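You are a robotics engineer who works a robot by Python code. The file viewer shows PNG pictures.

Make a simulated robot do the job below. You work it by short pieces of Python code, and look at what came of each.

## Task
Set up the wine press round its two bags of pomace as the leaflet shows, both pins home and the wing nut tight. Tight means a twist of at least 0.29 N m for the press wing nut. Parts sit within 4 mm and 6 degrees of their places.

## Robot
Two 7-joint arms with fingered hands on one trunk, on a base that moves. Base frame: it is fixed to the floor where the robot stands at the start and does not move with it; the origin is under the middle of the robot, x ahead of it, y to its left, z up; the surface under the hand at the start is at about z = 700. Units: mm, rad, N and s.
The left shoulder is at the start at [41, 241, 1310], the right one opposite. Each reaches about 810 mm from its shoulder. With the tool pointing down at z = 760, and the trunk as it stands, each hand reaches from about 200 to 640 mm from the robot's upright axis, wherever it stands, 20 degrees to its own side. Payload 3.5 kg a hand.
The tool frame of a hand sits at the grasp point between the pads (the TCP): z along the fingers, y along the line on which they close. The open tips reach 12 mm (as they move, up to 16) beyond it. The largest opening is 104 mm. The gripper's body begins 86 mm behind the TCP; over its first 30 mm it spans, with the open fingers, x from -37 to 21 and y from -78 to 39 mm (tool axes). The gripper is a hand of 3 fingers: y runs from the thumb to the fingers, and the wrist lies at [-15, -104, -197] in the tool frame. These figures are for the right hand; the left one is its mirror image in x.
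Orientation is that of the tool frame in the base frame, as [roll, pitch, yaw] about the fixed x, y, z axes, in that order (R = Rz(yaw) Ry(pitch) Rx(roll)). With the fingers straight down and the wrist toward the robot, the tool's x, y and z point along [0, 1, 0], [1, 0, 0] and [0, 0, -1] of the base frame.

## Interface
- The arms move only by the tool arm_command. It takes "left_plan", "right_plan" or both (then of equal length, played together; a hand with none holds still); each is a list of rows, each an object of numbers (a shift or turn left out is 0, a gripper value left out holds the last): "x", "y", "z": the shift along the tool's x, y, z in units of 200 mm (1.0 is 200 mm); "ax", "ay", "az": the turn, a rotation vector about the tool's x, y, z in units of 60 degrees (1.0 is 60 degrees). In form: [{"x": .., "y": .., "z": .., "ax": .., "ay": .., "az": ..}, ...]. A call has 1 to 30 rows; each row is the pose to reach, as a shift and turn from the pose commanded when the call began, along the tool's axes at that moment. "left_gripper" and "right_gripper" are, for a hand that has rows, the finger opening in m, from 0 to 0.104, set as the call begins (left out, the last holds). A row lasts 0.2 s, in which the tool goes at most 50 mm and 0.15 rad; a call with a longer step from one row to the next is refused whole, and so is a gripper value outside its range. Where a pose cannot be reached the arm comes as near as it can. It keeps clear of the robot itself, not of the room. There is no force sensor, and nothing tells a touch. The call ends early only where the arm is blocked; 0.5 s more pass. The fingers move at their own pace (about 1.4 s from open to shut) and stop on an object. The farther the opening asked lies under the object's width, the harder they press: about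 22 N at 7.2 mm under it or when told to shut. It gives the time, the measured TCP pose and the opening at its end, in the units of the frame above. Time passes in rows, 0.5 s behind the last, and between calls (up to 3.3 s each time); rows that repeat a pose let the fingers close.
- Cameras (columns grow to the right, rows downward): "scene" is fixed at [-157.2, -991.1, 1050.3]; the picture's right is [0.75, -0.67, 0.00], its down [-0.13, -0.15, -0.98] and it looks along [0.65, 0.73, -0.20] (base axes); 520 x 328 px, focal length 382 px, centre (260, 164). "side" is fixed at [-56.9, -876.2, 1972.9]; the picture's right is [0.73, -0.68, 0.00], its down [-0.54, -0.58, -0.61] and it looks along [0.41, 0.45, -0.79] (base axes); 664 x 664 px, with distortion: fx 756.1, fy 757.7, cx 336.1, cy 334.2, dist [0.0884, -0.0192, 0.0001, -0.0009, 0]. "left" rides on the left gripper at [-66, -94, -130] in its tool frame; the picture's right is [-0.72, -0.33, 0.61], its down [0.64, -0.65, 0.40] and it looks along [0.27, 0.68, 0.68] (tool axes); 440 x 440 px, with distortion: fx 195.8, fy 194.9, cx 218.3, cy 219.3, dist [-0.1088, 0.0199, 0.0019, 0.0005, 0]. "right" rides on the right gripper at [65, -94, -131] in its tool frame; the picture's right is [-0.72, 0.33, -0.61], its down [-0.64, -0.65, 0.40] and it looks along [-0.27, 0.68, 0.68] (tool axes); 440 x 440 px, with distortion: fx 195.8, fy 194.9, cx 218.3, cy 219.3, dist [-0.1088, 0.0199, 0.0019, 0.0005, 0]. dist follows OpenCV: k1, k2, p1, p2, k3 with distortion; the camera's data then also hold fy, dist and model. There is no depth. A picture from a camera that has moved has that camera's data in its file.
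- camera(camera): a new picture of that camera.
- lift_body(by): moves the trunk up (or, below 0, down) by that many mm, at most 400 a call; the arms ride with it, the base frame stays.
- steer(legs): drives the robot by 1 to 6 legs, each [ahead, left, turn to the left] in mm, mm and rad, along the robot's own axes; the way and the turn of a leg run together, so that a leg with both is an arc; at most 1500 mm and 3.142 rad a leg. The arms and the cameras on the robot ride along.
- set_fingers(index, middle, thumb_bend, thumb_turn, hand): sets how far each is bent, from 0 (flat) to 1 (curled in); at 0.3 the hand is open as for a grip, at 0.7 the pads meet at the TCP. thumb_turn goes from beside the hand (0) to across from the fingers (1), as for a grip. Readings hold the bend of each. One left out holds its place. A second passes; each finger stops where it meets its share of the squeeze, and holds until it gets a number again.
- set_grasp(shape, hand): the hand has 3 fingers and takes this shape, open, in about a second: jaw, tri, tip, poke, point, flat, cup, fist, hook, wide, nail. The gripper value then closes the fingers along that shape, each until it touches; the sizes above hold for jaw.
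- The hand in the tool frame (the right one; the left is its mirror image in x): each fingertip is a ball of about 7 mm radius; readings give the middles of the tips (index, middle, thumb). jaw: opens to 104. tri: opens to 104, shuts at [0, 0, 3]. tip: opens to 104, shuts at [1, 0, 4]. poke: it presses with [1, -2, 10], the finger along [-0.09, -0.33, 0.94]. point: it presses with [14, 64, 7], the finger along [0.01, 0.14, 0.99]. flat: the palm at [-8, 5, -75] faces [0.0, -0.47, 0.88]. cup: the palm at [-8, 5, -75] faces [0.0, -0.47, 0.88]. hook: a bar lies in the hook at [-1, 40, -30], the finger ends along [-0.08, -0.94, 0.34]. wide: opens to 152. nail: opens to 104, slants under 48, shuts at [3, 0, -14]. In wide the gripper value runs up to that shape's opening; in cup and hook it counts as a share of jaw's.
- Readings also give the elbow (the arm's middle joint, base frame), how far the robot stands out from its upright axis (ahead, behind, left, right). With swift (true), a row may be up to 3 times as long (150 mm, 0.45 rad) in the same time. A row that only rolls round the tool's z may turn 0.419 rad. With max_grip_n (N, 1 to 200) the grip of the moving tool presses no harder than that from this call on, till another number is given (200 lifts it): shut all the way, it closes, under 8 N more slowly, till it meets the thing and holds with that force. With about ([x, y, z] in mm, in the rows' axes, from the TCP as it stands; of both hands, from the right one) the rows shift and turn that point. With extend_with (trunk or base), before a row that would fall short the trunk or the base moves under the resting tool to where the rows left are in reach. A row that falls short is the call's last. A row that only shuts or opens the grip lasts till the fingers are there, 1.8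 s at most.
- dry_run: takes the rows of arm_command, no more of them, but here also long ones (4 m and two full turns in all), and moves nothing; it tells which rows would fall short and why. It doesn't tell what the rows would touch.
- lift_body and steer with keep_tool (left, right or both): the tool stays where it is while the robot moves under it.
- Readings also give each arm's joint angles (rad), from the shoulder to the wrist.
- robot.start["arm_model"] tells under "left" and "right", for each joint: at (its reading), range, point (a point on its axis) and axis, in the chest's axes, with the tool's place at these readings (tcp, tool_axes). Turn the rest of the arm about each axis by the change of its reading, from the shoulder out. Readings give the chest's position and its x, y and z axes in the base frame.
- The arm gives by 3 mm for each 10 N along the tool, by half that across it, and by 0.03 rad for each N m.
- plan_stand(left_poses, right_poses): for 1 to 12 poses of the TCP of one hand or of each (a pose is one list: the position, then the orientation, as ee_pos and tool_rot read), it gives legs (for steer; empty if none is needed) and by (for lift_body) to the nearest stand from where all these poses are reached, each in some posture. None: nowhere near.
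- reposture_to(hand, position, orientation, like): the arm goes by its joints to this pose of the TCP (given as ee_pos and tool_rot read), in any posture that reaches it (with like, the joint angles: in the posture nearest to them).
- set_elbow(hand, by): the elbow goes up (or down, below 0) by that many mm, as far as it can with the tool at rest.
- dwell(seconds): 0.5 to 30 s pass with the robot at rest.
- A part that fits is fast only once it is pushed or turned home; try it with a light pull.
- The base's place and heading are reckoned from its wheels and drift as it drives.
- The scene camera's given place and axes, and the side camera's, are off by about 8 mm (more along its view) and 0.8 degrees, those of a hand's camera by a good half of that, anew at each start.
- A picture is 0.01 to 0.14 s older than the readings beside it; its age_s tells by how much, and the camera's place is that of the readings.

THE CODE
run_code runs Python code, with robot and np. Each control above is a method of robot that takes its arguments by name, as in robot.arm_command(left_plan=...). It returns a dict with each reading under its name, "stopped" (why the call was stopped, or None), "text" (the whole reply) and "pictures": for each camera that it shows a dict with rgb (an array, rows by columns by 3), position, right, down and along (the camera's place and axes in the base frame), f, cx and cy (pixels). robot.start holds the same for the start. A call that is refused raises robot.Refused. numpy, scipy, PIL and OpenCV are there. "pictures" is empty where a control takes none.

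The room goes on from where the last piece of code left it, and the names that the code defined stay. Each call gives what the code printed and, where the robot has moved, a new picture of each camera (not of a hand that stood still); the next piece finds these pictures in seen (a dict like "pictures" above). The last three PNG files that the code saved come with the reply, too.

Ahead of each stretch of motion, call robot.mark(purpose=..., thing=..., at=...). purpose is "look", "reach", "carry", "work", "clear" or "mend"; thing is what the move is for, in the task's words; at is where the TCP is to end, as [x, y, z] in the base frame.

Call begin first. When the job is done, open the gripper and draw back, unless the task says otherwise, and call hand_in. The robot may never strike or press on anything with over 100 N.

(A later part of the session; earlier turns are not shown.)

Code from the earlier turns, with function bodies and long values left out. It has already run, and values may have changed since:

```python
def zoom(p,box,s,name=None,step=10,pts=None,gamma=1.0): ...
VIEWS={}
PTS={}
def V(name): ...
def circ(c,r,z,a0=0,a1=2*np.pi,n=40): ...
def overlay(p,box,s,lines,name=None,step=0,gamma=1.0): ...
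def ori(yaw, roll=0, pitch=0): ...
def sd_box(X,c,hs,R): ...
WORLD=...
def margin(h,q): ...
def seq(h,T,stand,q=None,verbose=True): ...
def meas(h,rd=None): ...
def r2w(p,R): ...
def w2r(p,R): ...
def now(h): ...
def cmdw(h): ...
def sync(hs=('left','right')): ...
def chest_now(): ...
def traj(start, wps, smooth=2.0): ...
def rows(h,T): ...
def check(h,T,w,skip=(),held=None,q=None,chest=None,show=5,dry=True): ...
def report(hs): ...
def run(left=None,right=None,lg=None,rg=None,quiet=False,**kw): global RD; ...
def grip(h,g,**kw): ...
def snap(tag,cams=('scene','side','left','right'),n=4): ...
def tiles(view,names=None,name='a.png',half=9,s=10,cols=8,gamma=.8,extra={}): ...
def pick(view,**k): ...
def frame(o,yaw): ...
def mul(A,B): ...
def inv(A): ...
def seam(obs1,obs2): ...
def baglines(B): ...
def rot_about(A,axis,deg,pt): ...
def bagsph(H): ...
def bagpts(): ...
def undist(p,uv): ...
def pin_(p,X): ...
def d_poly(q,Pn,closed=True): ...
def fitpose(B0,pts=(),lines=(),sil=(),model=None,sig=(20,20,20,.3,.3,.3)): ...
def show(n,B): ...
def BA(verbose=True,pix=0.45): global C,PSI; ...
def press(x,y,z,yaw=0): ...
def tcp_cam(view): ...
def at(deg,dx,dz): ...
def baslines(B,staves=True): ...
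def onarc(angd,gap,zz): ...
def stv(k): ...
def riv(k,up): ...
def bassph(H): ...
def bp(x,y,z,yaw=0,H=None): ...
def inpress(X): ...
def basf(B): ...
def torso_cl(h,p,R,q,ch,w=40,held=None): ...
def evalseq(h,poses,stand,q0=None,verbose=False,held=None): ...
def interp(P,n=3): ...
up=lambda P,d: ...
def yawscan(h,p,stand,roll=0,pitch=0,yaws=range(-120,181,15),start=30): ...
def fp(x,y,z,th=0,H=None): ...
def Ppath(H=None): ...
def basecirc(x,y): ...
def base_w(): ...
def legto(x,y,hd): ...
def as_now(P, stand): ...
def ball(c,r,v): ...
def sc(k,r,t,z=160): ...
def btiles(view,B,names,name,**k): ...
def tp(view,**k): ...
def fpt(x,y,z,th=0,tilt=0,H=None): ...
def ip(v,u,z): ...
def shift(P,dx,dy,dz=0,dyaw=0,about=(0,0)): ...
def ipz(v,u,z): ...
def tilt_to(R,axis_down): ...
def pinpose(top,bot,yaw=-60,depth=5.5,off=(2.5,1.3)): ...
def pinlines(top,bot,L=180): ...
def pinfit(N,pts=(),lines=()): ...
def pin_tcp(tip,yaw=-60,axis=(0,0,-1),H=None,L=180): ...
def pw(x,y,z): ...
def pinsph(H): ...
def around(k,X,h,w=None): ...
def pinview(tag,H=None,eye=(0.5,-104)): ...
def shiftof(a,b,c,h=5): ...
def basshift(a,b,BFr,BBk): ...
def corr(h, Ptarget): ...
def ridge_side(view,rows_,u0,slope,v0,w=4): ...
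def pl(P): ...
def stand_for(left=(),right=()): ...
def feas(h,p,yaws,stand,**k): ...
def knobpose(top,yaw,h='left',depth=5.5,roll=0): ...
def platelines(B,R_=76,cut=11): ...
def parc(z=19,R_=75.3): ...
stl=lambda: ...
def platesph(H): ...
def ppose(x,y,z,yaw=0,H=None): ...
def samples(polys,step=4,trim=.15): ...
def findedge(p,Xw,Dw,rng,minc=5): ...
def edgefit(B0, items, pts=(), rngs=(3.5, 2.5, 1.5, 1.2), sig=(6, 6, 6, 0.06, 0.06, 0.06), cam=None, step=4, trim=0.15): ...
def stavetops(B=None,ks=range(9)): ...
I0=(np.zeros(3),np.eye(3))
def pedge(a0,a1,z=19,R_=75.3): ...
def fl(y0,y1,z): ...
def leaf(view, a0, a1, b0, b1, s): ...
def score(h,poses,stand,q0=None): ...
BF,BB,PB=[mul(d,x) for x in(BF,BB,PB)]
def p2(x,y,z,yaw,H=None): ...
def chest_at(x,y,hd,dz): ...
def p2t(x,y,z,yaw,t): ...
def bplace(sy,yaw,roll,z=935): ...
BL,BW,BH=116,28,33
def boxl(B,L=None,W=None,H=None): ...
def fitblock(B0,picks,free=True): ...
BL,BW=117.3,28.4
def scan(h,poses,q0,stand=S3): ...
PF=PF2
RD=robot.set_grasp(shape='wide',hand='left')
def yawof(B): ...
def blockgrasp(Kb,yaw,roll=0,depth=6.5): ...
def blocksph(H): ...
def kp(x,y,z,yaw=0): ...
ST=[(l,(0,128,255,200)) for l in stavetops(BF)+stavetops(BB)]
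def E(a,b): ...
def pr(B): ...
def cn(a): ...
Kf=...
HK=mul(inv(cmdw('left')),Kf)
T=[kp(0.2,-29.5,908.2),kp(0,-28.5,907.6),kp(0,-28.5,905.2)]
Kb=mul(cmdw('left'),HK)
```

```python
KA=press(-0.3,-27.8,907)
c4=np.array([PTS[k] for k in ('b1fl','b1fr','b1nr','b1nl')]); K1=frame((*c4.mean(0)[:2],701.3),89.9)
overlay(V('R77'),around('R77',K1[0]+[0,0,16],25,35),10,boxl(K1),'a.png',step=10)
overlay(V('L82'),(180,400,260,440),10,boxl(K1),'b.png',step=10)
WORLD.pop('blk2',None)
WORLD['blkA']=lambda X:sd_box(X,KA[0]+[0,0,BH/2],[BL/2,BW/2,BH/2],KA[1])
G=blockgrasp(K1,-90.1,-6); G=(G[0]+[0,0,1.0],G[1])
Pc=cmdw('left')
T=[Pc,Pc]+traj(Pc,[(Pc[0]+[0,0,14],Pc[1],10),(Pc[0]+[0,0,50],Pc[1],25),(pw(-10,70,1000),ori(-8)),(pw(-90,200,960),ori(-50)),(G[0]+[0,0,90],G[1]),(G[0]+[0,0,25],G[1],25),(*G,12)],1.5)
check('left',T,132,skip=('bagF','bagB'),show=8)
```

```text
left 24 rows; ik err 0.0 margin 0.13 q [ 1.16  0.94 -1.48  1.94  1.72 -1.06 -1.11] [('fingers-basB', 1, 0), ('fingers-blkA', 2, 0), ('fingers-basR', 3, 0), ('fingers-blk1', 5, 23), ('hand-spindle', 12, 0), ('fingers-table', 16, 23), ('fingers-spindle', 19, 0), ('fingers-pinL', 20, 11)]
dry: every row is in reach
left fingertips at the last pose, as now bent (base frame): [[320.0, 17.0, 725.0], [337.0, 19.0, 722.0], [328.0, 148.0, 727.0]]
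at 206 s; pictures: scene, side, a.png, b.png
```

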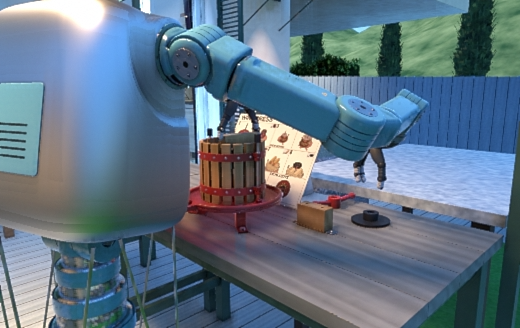

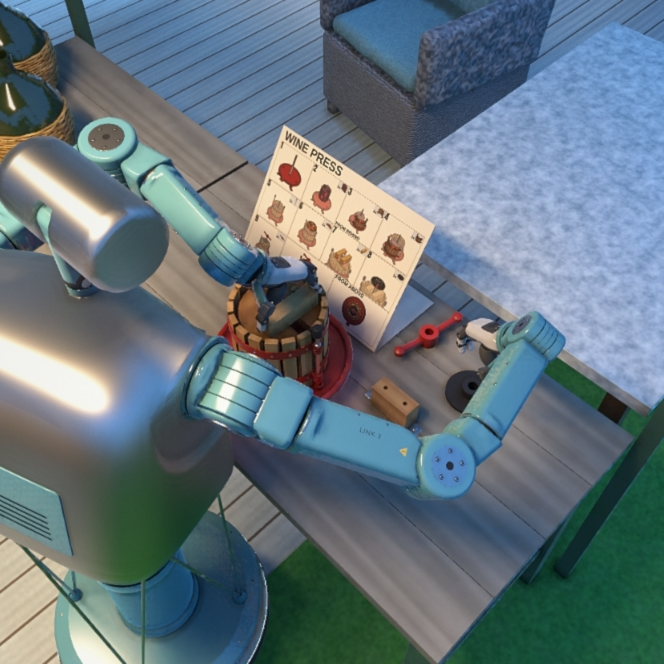

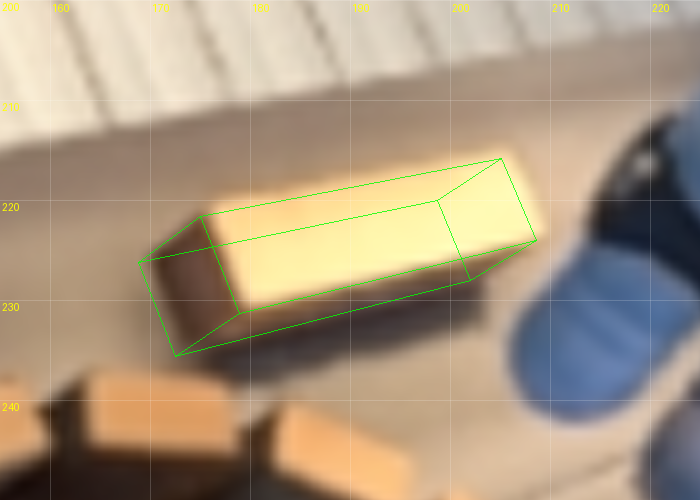

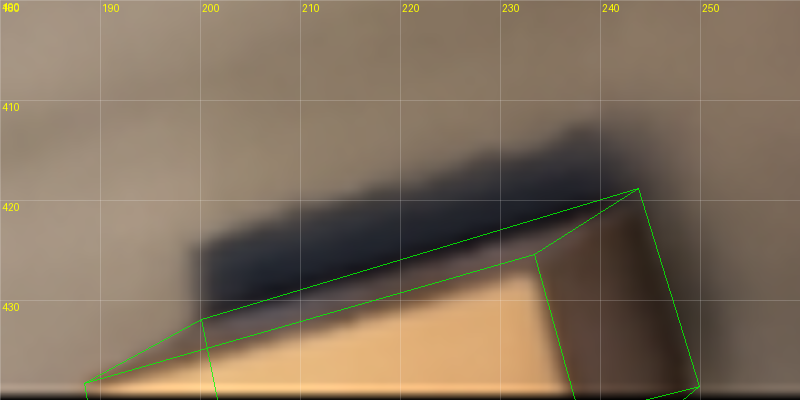

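```python
robot.mark(purpose='clear',thing='first block',at=[float(v) for v in w2r(Pc[0]+[0,0,50],Pc[1])[0]])
T=[Pc,Pc]+traj(Pc,[(Pc[0]+[0,0,14],Pc[1],10),(Pc[0]+[0,0,52],Pc[1],25)],1)
run(left=T,lg=132)
snap('85',('scene','side','left'))
robot.mark(purpose='reach',thing='second block',at=[float(v) for v in w2r(*G)[0]])
T=traj(cmdw('left'),[(pw(-10,70,1005),ori(-8)),(pw(-90,200,960),ori(-50)),(G[0]+[0,0,90],G[1]),(G[0]+[0,0,20],G[1],25)],1.5)
check('left',T,132,skip=('bagF','bagB'),show=5,dry=False)
run(left=T)
snap('86',('scene','side','left'))
overlay(V('L86'),(150,150,370,400),4,boxl(K1),'a.png',step=20)
overlay(V('Sd86'),around('Sd86',pw(0,0,920),55),9,boxl(KA)+platelines(PF,75.3)+platelines(PB,75.3),'b.png',step=10,gamma=.7)
```

```text
left at [ 483.9 -197.   979.3] off cmd [ 0.5 -3.  -5.6] rot deg [0.13 0.11 0.08] grip 132.3 q [ 2.04 -0.17 -1.53  1.82  1.18 -1.58  1.67] elbow [359.7, 92.5, 1189.4]
t 208.4 chest [135.7, -167.3, 1117.1] [63.8, -196.7, 0.365]
left 18 rows; ik err 0.0 margin 0.13 q [ 1.22  0.97 -1.48  2.    1.75 -1.08 -1.07] [('fingers-blk1', 9, 17), ('fingers-pinL', 22, 6), ('fingers-table', 36, 17), ('fingers-blkA', 39, 0), ('fingers-basB', 46, 6)]
left at [334.3  79.9 745.3] off cmd [ 2.3 -1.7 -2.7] rot deg [ 0.03  0.13 -0.05] grip 132.3 q [ 1.34  0.95 -1.65  1.98  1.8  -0.99 -1.1 ] elbow [150.6, 342.4, 1029.3]
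t 212.4 chest [132.8, -167.2, 1121.3] [63.8, -196.7, 0.365]
at 212 s; pictures: scene, left, side, a.png, b.png
```

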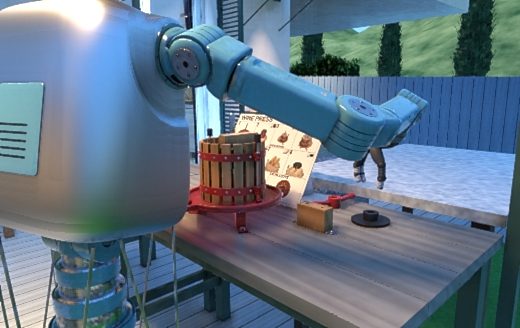

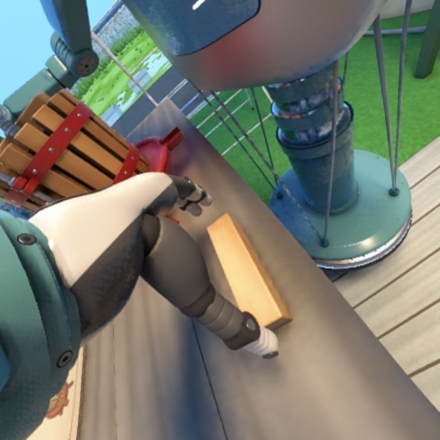

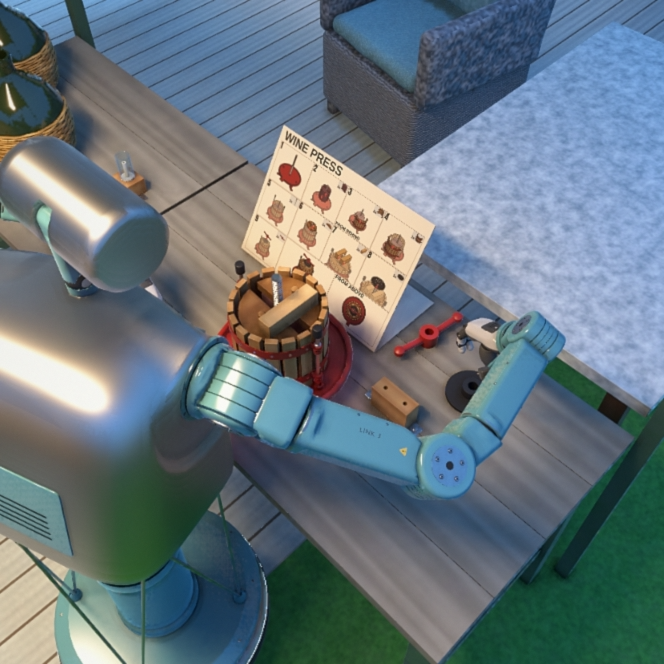

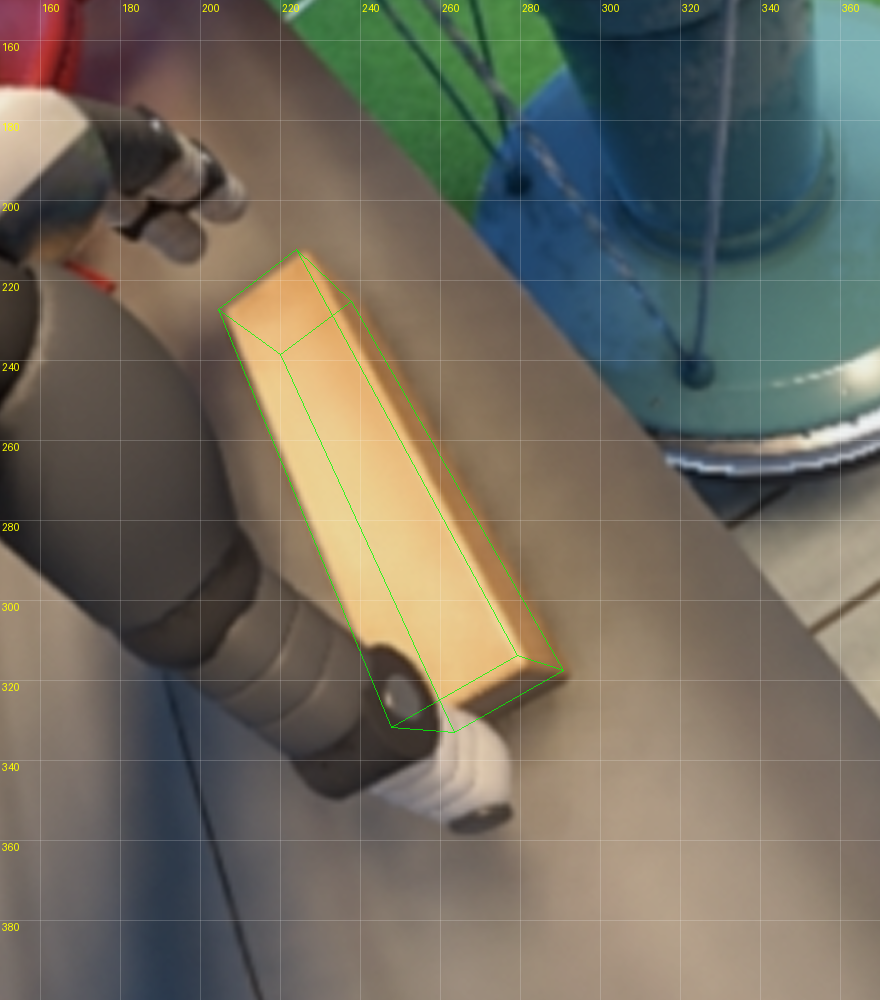

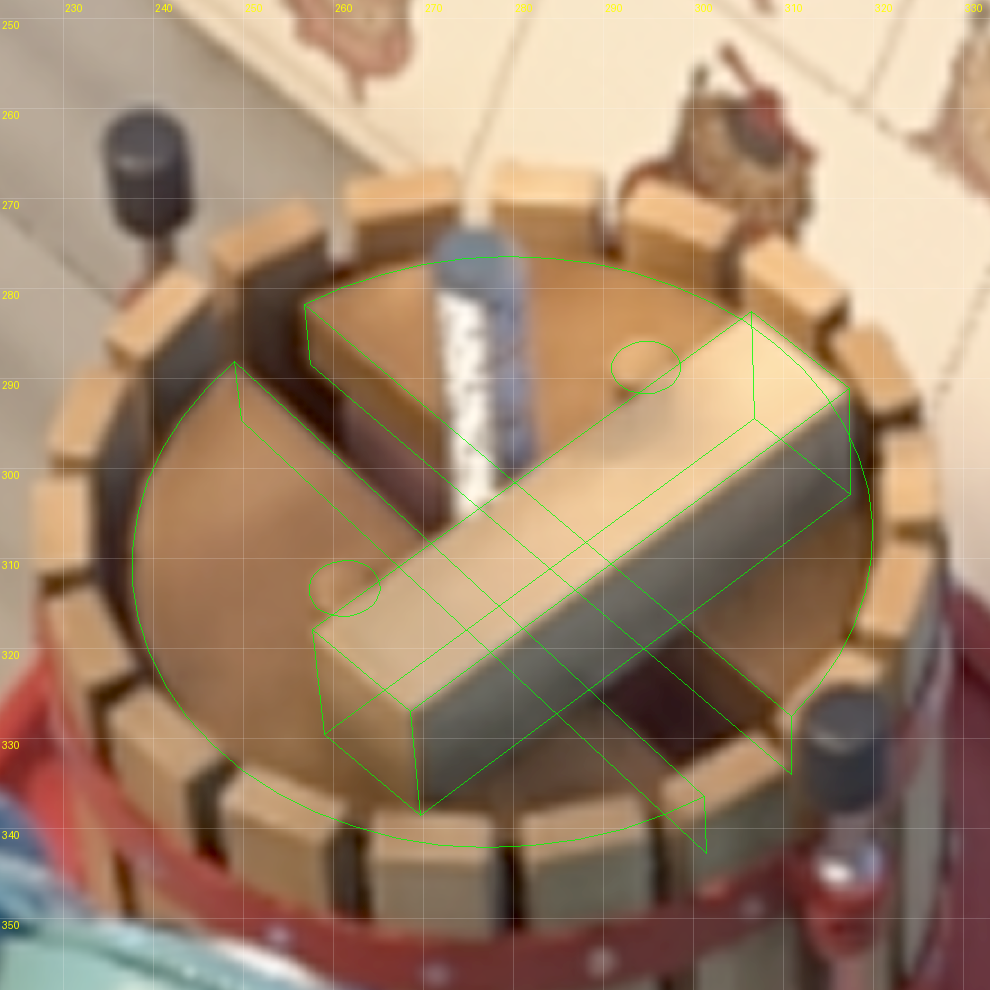

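```python
K1=fitblock(K1,[('L86',(-1,-1,1),(205.3,227.5)),('L86',(-1,1,1),(226,212.5)),('L86',(1,1,1),(282,316)),('L86',(1,1,0),(292,319.3))],free=False)
K1=frame((*K1[0][:2],701.3),yawof(K1)-180)
print(K1[0],yawof(K1))
G=blockgrasp(K1,yawof(K1),-6,depth=7.5); G=(G[0]+G[1]@np.array([0,1,0]),G[1])
Gc=corr('left',G); Gc=(Gc[0],G[1])
run(left=traj(cmdw('left'),[(*Gc,10)],1))
print('target',G[0])
run(left=[cmdw('left')],lg=105,max_grip_n=12)
print(RD['left_fingertips'],RD['left_bend'])
snap('87',('left',))
overlay(V('L87'),(150,150,370,400),4,boxl(K1),'a.png',step=20)
```

```text
[-1.   1.9 -0.4  0.   0.  -0.   0.3] [ 0.6  0.  -0.4  0.1 -0.7 -0.1  0.7  0. ]
[332.61   83.462 701.3  ] -90.49444836428901
left at [330.4  83.  724.7] off cmd [ 1.6 -1.2 -3.9] rot deg [0.03 0.02 0.46] grip 132.3 q [ 1.3   0.94 -1.66  1.94  1.79 -0.96 -1.14] elbow [148.8, 337.9, 1019.0]
t 213.4 chest [132.8, -167.1, 1121.3] [63.8, -196.7, 0.365]
target [331.005  82.476 725.962]
left at [329.5  83.  725.7] off cmd [ 0.7 -1.2 -2.9] rot deg [0.03 0.02 0.46] grip 118.2 q [ 1.3   0.95 -1.66  1.94  1.79 -0.96 -1.14] elbow [148.8, 337.9, 1019.0]
t 214.5 chest [132.7, -167.1, 1121.3] [63.8, -196.7, 0.365]
[[-5.7, 63.4, -1.1], [10.3, 65.2, 1.7], [0.6, -65.9, -2.1]] [0.28, 0.28, 0.09, 0.98]
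at 215 s; pictures: scene, left, side, a.png
```

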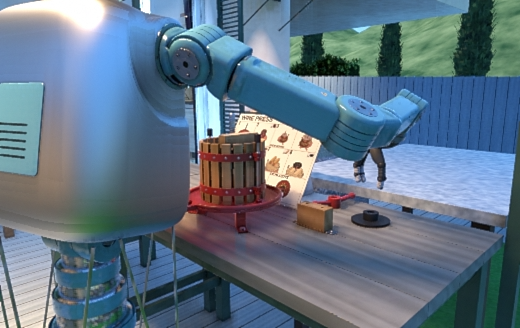

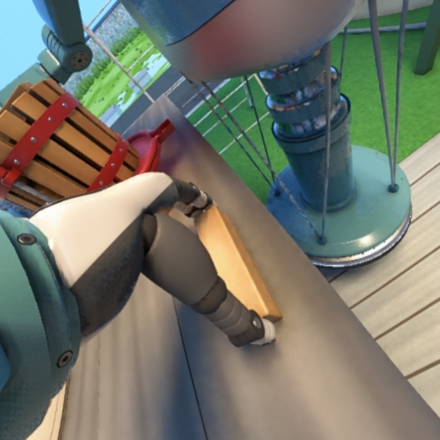

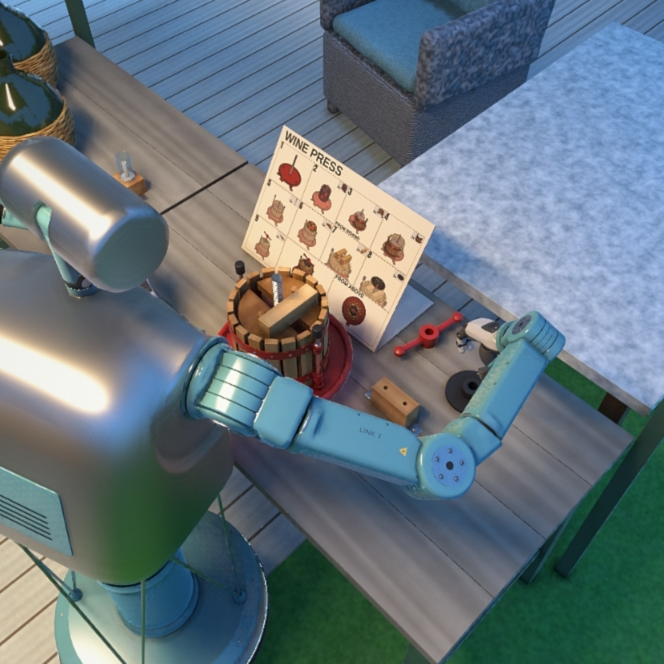

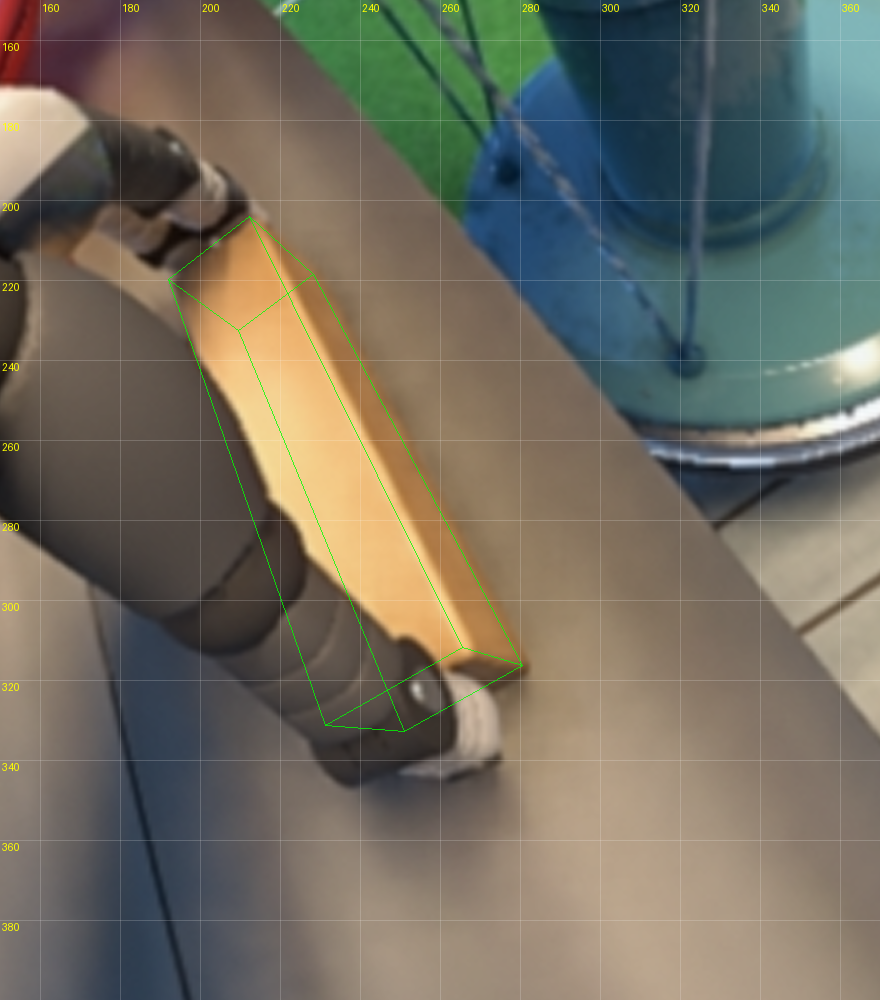

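```python
WORLD.pop('blk1',None)
Kg=(K1[0]+K1[1]@np.array([-.5,-1,0]),K1[1])
HK=mul(inv(now('left')),Kg)
Pc=cmdw('left')
P1=kp(-1,35,932);Pu=kp(-1,42,972)
T=traj(Pc,[(Pc[0]+[0,0,12],Pc[1],10),(Pc[0]+[0,0,80],Pc[1],30),(pw(-90,205,950),ori(-50,-6)),(kp(-10,120,985)[0],ori(-8,-6)),(*Pu,30),(*P1,18)],1.5)
check('left',T,116,skip=('bagF','bagB','table'),held=blocksph(HK),show=6,dry=False)
robot.mark(purpose='carry',thing='second block',at=[float(v) for v in w2r(*kp(0,28.7,907))[0]])
run(left=T)
print(RD['left_fingertips'],RD['left_bend'])
snap('88',('scene','side','left'))
Kb=mul(now('left'),HK); pr(Kb)
edgefit(I0,[('L88',stavetops(BF,range(9))+stavetops(BB,range(0,3)))],cam='L88',sig=(3,3,3,.01,.01,.01))
L=boxl(Kb)+[(l,(255,0,0,200)) for l in boxl(KA)]
overlay(V('L88'),(175,180,335,350),6,L+ST,'a.png',step=10,gamma=.6)
overlay(V('Sd88'),(225,250,325,340),10,L,'b.png',step=5,gamma=.6)
overlay(V('S88'),(200,110,265,150),15,L,'c.png',step=5,gamma=.7)
```

```text
left 21 rows; ik err 0.0 margin 0.20 q [ 1.96  0.11 -1.59  2.05  1.07 -1.44  1.71] [('held-spindle', 12, 20), ('held-basB', 13, 20), ('held-basR', 15, 20), ('held-pinL', 21, 12), ('fingers-basB', 23, 20), ('fingers-pinL', 26, 11)]
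left at [ 482.6 -139.   950.8] off cmd [ 0.6 -2.5 -5.6] rot deg [0.28 0.07 0.05] grip 114.3 q [ 1.94  0.1  -1.62  2.04  1.05 -1.43  1.72] elbow [342.5, 170.0, 1170.0]
t 219.3 chest [132.5, -168.5, 1123.2] [63.8, -196.7, 0.365]
[[-5.8, 64.0, 0.1], [10.8, 62.5, 2.1], [0.6, -65.9, -2.1]] [0.28, 0.28, 0.15, 0.97]
[ -0.5  32.6 926.4] [0.3 0.1 0.1]
edgefit n 82 med 0.3 x [ 0.2 -0.9 -0.2] [-0.17 -0.04 -0.13]
at 219 s; pictures: scene, left, side, a.png, b.png, c.png
```

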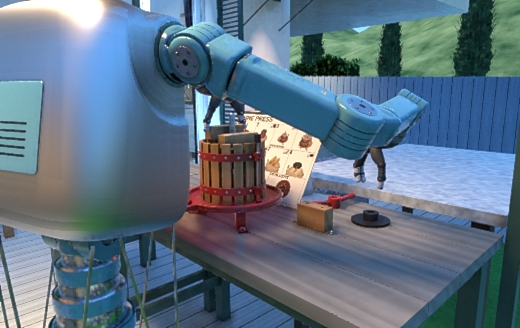

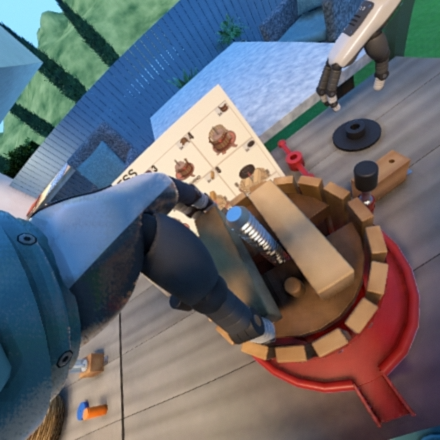

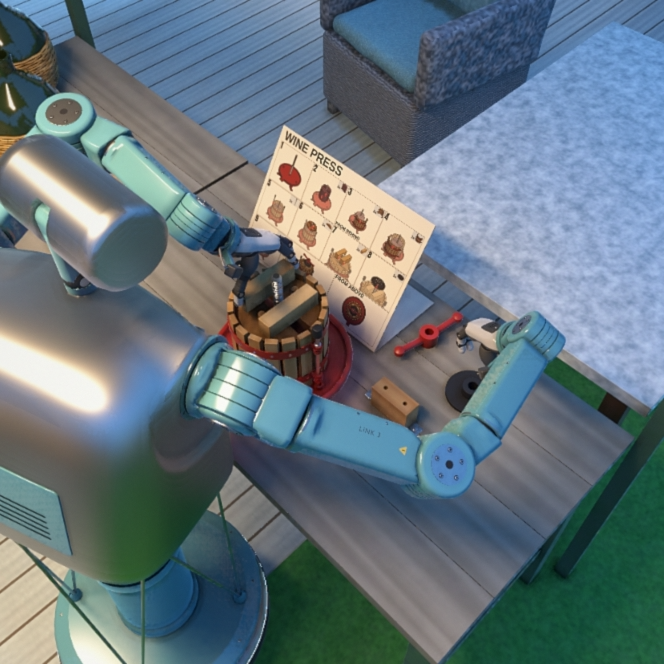

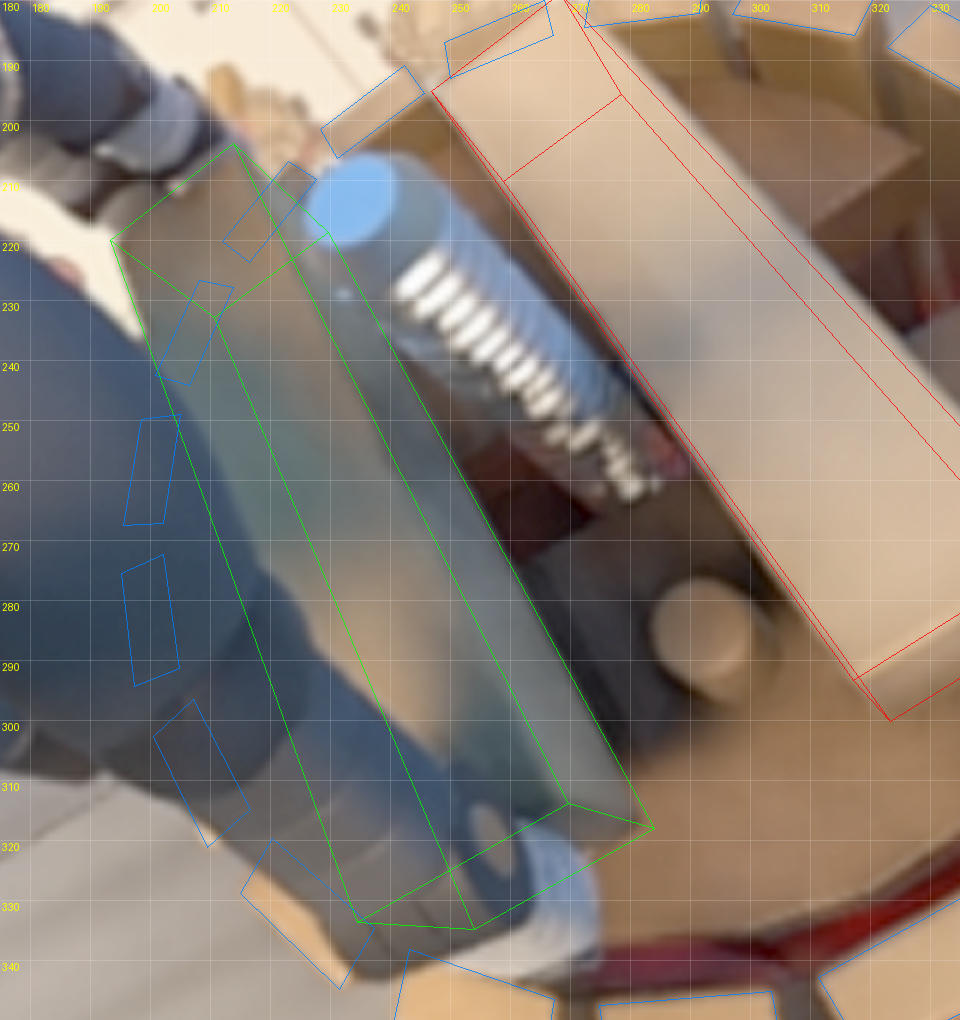

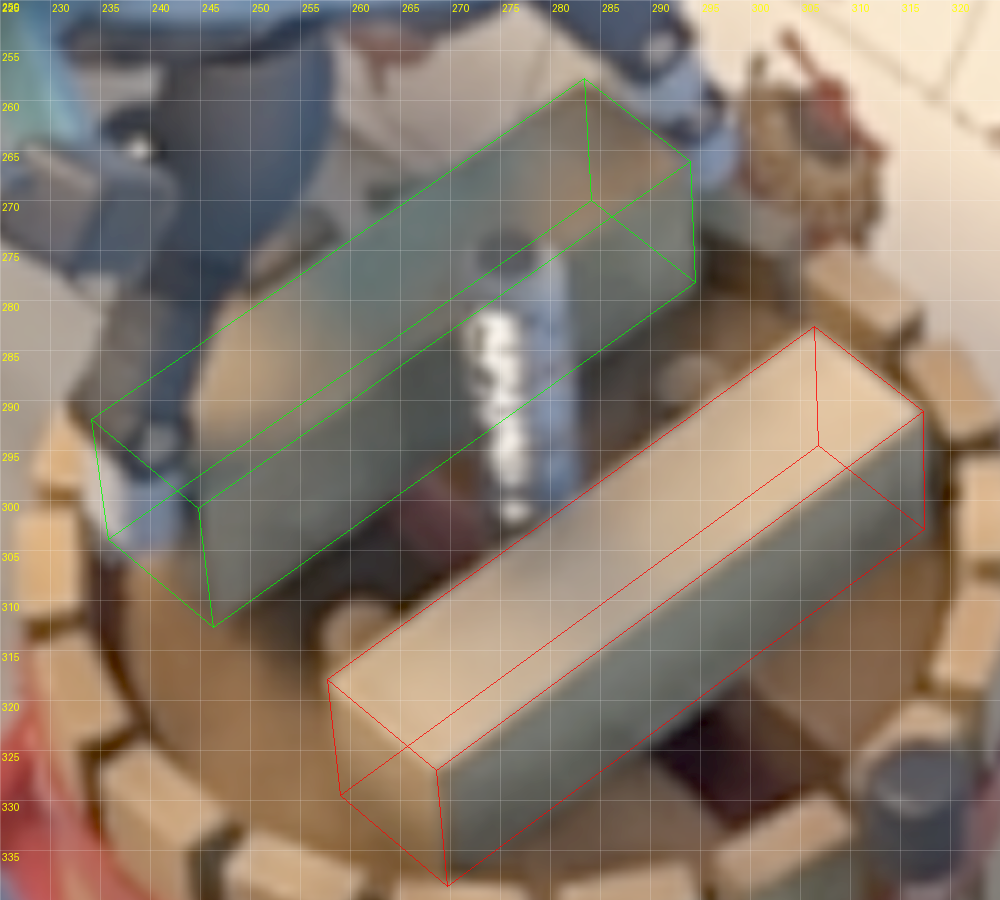

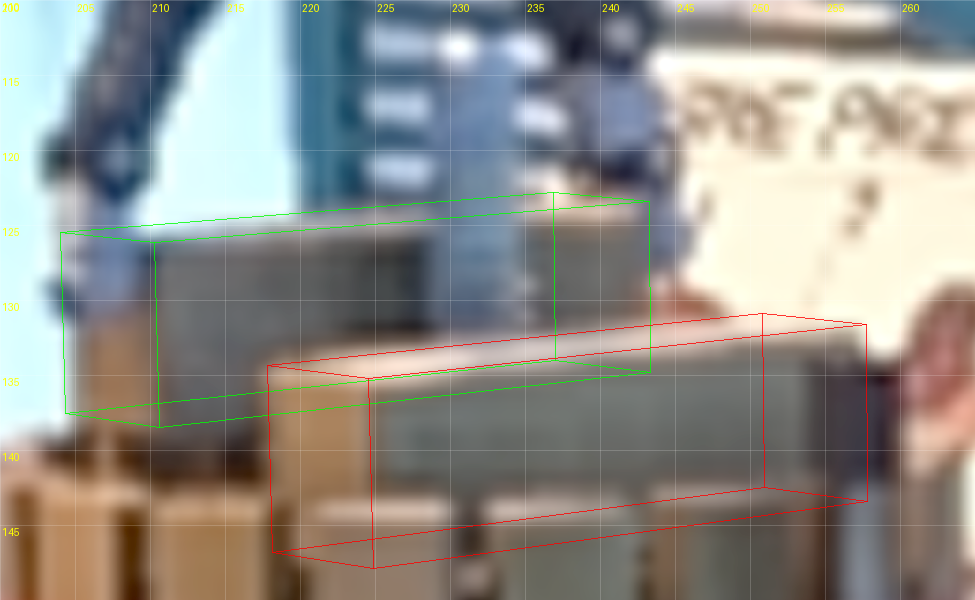

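```python
Kf=fitpose(Kb,pts=[('L88',cn((-1,-1,0)),(283.8,316.7)),('Sd88',cn((1,-1,0)),(295,278.3)),('Sd88',cn((1,-1,1)),(294.5,266.3)),('Sd88',cn((-1,-1,0)),(246.8,313)),('Sd88',cn((-1,-1,1)),(245.5,301)),('S88',cn((-1,-1,1)),(210.7,126.3))],
 lines=[('L88',E((-1,-1,0),(1,-1,0)),[(252,257.5),(261,275),(275,301)]),('Sd88',E((-1,-1,0),(1,-1,0)),[(258,305),(265,299.8),(287,284.3)]),('Sd88',E((-1,1,1),(1,1,1)),[(265,270),(279,260.3)]),('S88',E((-1,-1,1),(1,-1,1)),[(225,125.2),(240,124.2)])],sig=(3,3,3,.02,.02,.03))
pr(Kf)
HK=mul(inv(cmdw('left')),Kf)
P1=kp(0,28.9,917);P2=kp(0,28.9,905.3)
T=traj(cmdw('left'),[(*P1,8),(*P2,5)],1)
check('left',T,116,skip=('bagF','bagB'),held=blocksph(HK),show=6,dry=False)
run(left=T)
snap('89',('scene','side','left'))
Kb=mul(cmdw('left'),HK)
edgefit(I0,[('L89',stavetops(BF,range(9))+stavetops(BB,range(0,3)))],cam='L89',sig=(3,3,3,.01,.01,.01))
L=boxl(Kb)+[(l,(255,0,0,200)) for l in boxl(KA)]
overlay(V('L89'),(175,180,335,350),6,L+ST,'a.png',step=10,gamma=.6)
overlay(V('Sd89'),(225,250,325,340),10,L,'b.png',step=5,gamma=.6)
overlay(V('S89'),(200,110,265,150),15,L,'c.png',step=5,gamma=.7)
```

```text
res [ 0.1  0.1 -0.  -0.1 -0.  -0.2  0.  -0.2 -0.2 -0.2 -0.1  0.1  0.5 -0.  -0.3  0.2  0.   0.3 -0.7 -0.7 -0.   0.3]
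[  0.5  32.5 925.8] [ 0.3 -0.   0.1]
left 5 rows; ik err 0.0 margin 0.46 q [ 1.92  0.1  -1.65  2.06  1.01 -1.41  1.74] [('fingers-basB', 2, 4), ('held-spindle', 6, 4), ('held-basB', 7, 1), ('fingers-basR', 9, 4), ('held-basR', 10, 1), ('hand-spindle', 24, 4)]
left at [ 481.1 -142.   932.3] off cmd [-0.4 -2.1 -3.6] rot deg [0.55 0.06 0.17] grip 114.3 q [ 1.91  0.08 -1.65  2.05  1.   -1.42  1.75] elbow [344.7, 169.8, 1159.7]
t 220.5 chest [132.6, -168.5, 1123.2] [63.8, -196.7, 0.365]
edgefit n 86 med 0.32 x [ 0.5 -0.7  0.6] [-0.08 -0.09 -0.18]
at 220 s; pictures: scene, left, side, a.png, b.png, c.png
```

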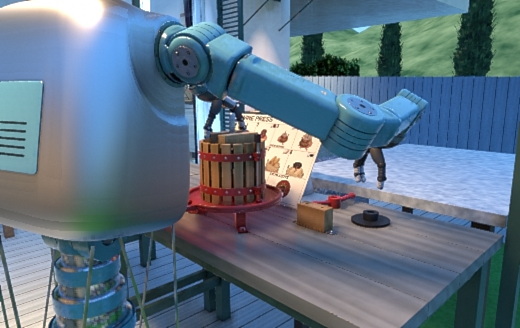

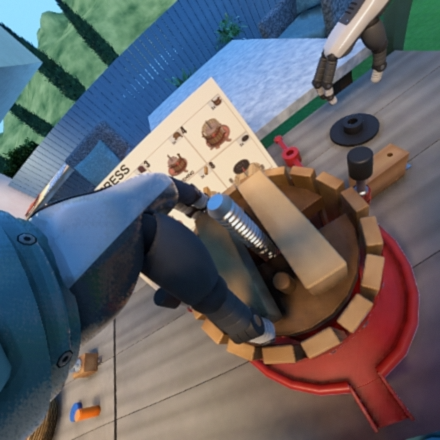

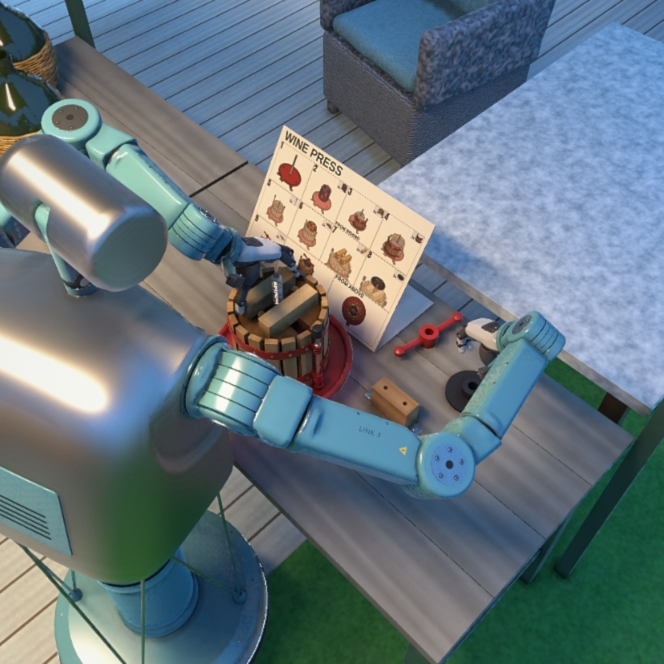

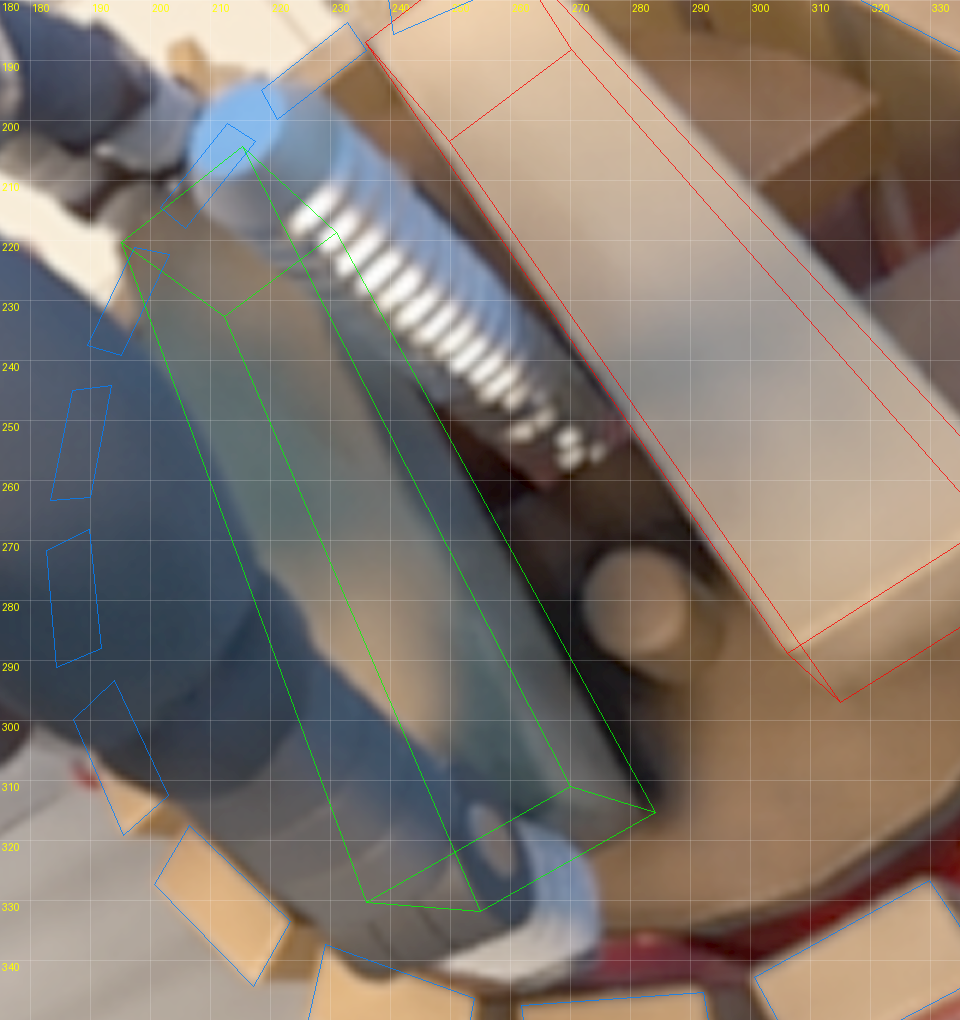

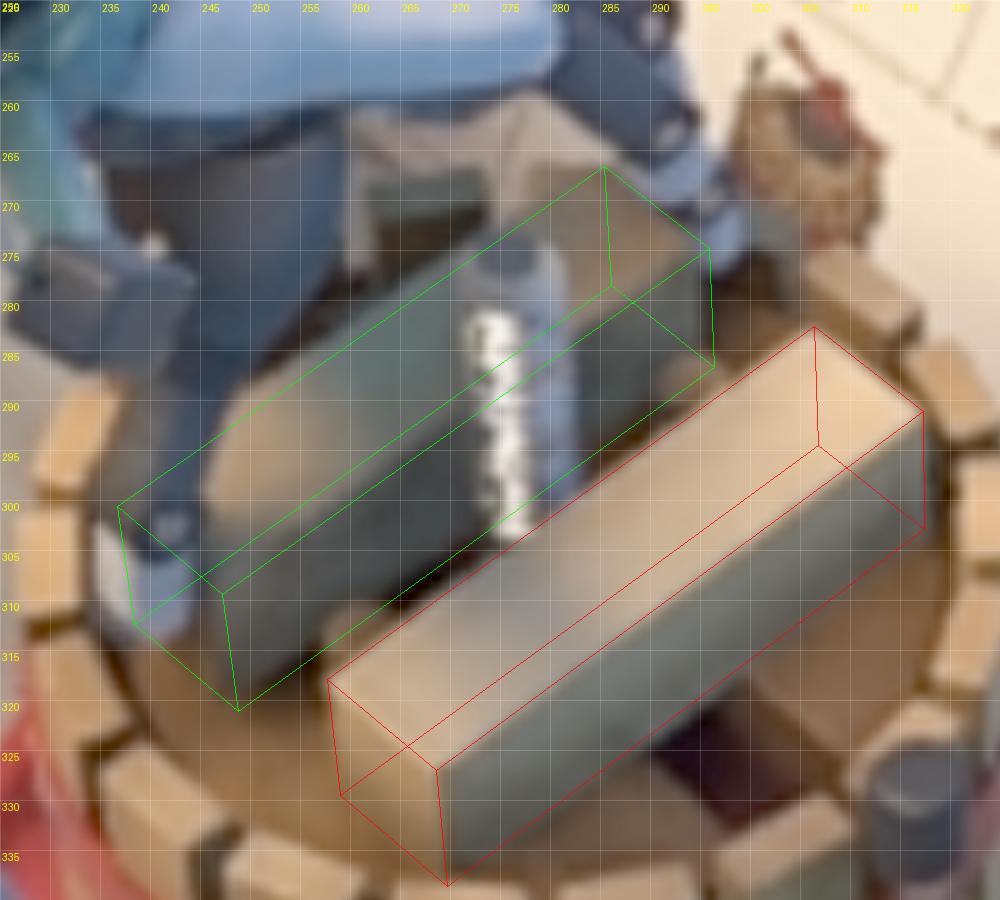

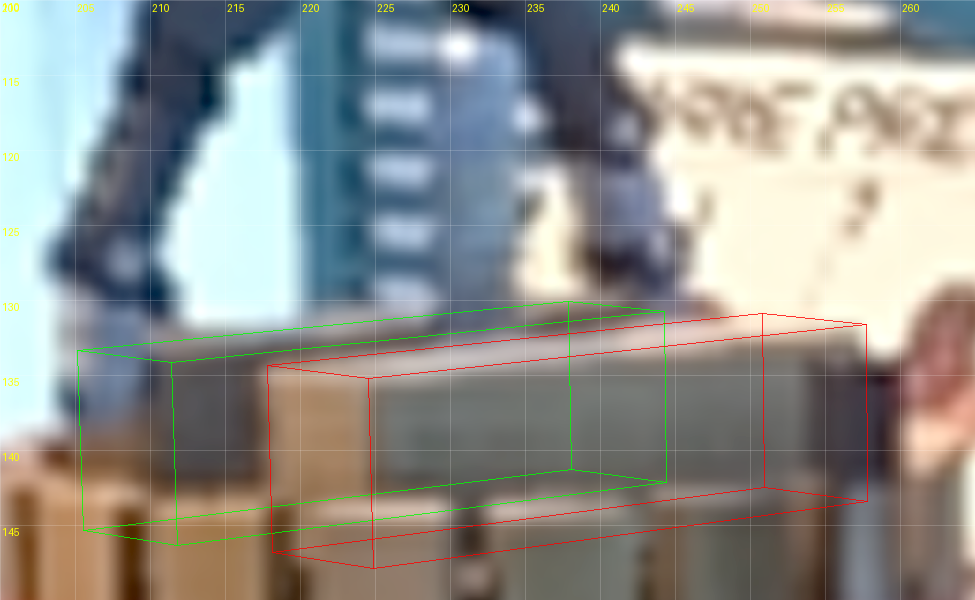

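```python
Kf=fitpose(Kb,pts=[('L89',cn((-1,-1,0)),(282.5,316.3)),('Sd89',cn((1,-1,0)),(295.2,286)),('Sd89',cn((1,-1,1)),(295,273.8)),('Sd89',cn((-1,-1,0)),(247.3,320.5)),('Sd89',cn((-1,-1,1)),(245.8,308.6)),('S89',cn((-1,-1,1)),(210.7,133.0))],
 lines=[('L89',E((-1,-1,0),(1,-1,0)),[(250,254.5),(262,277),(275,302)]),('Sd89',E((-1,-1,0),(1,-1,0)),[(265,307.7),(287,292)]),('Sd89',E((-1,1,1),(1,1,1)),[(266,277.7)]),('S89',E((-1,1,1),(1,1,1)),[(216,131.2)])],sig=(3,3,3,.02,.02,.03))
pr(Kf)
KA2=edgefit(KA,[('L88',[E((-1,1,1),(1,1,1)),E((-1,-1,1),(1,-1,1)),E((-1,-1,1),(-1,1,1))]),('Sd86',[E((-1,1,1),(1,1,1)),E((-1,-1,1),(1,-1,1)),E((1,-1,1),(1,1,1)),E((-1,-1,.2),(-1,-1,1))])],sig=(1,1,1,.01,.01,.02),rngs=(1.5,1.2)); pr(KA2)
```

```text
res [ 0.5  0.5  0.7 -0.3  0.1 -0.1  0.6 -0.3  0.4 -0.2  0.1  0.   0.6  0.4 -0.  -0.2 -0.1 -0.7 -0. ]
[ -1.   29.5 908.4] [-0.7 -0.2 -0.2]
edgefit n 91 med 0.19 x [-0.7 -0.5  1. ] [ 0.45  0.05 -0.01]
[ -1.  -28.3 908. ] [ 0.5  0.  -0. ]
at 220 s; pictures: none, as the robot has not moved
```

```python
KB=Kf; KA=KA2
WORLD['blkB']=lambda X:sd_box(X,KB[0]+[0,0,BH/2],[BL/2,BW/2,BH/2],KB[1])
Pc=cmdw('left'); Ppark=(np.array([440,170,940.]),ori(-10))
T=[Pc,Pc]+traj(Pc,[(Pc[0]+[0,0,14],Pc[1],10),(Pc[0]+[0,0,50],Pc[1],25),(pw(-5,120,1000),ori(-3,-4)),Ppark],1.5)
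check('left',T,130,skip=('bagF','bagB'),show=6,dry=False)
robot.mark(purpose='clear',thing='second block',at=[float(v) for v in w2r(*Ppark)[0]])
run(left=T,lg=130)
snap('90',('scene','side','left','right'))
L=boxl(KB)+[(l,(255,0,0,200)) for l in boxl(KA)]
overlay(V('Sd90'),(225,250,330,345),9,L,'b.png',step=5,gamma=.7)
D0=PTS['disc']
def discl(c,R=np.eye(3)):
    ls=[circ((0,0),52,0),circ((0,0),52,9),circ((0,0),20,9),circ((0,0),20,27.6),circ((0,0),10,27.6)]
    return [l@R.T+c for l in ls]
overlay(V('R90'),(120,225,240,345),8,discl(np.array([D0[0],D0[1],701.3])),'a.png',step=10,gamma=.5)
overlay(V('S90'),(345,200,400,235),16,discl(np.array([D0[0],D0[1],701.3])),'c.png',step=5,gamma=.6)
```

```text
left 15 rows; ik err 0.0 margin 0.22 q [ 1.79  1.17 -1.52  2.24  1.26 -1.07  0.61] [('fingers-blkB', 2, 0), ('fingers-basB', 2, 0), ('fingers-basR', 6, 0), ('hand-spindle', 24, 0), ('fingers-spindle', 27, 0), ('fingers-blkA', 32, 0)]
left at [440.2 167.4 938.1] off cmd [ 0.2 -2.6 -1.9] rot deg [-0.06 -0.32  0.19] grip 130.0 q [ 1.89  1.17 -1.63  2.25  1.25 -1.03  0.65] elbow [106.1, 362.2, 1129.9]
t 224.7 chest [133.3, -167.8, 1122.8] [63.8, -196.7, 0.365]
at 225 s; pictures: scene, left, side, b.png, a.png, c.png
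```

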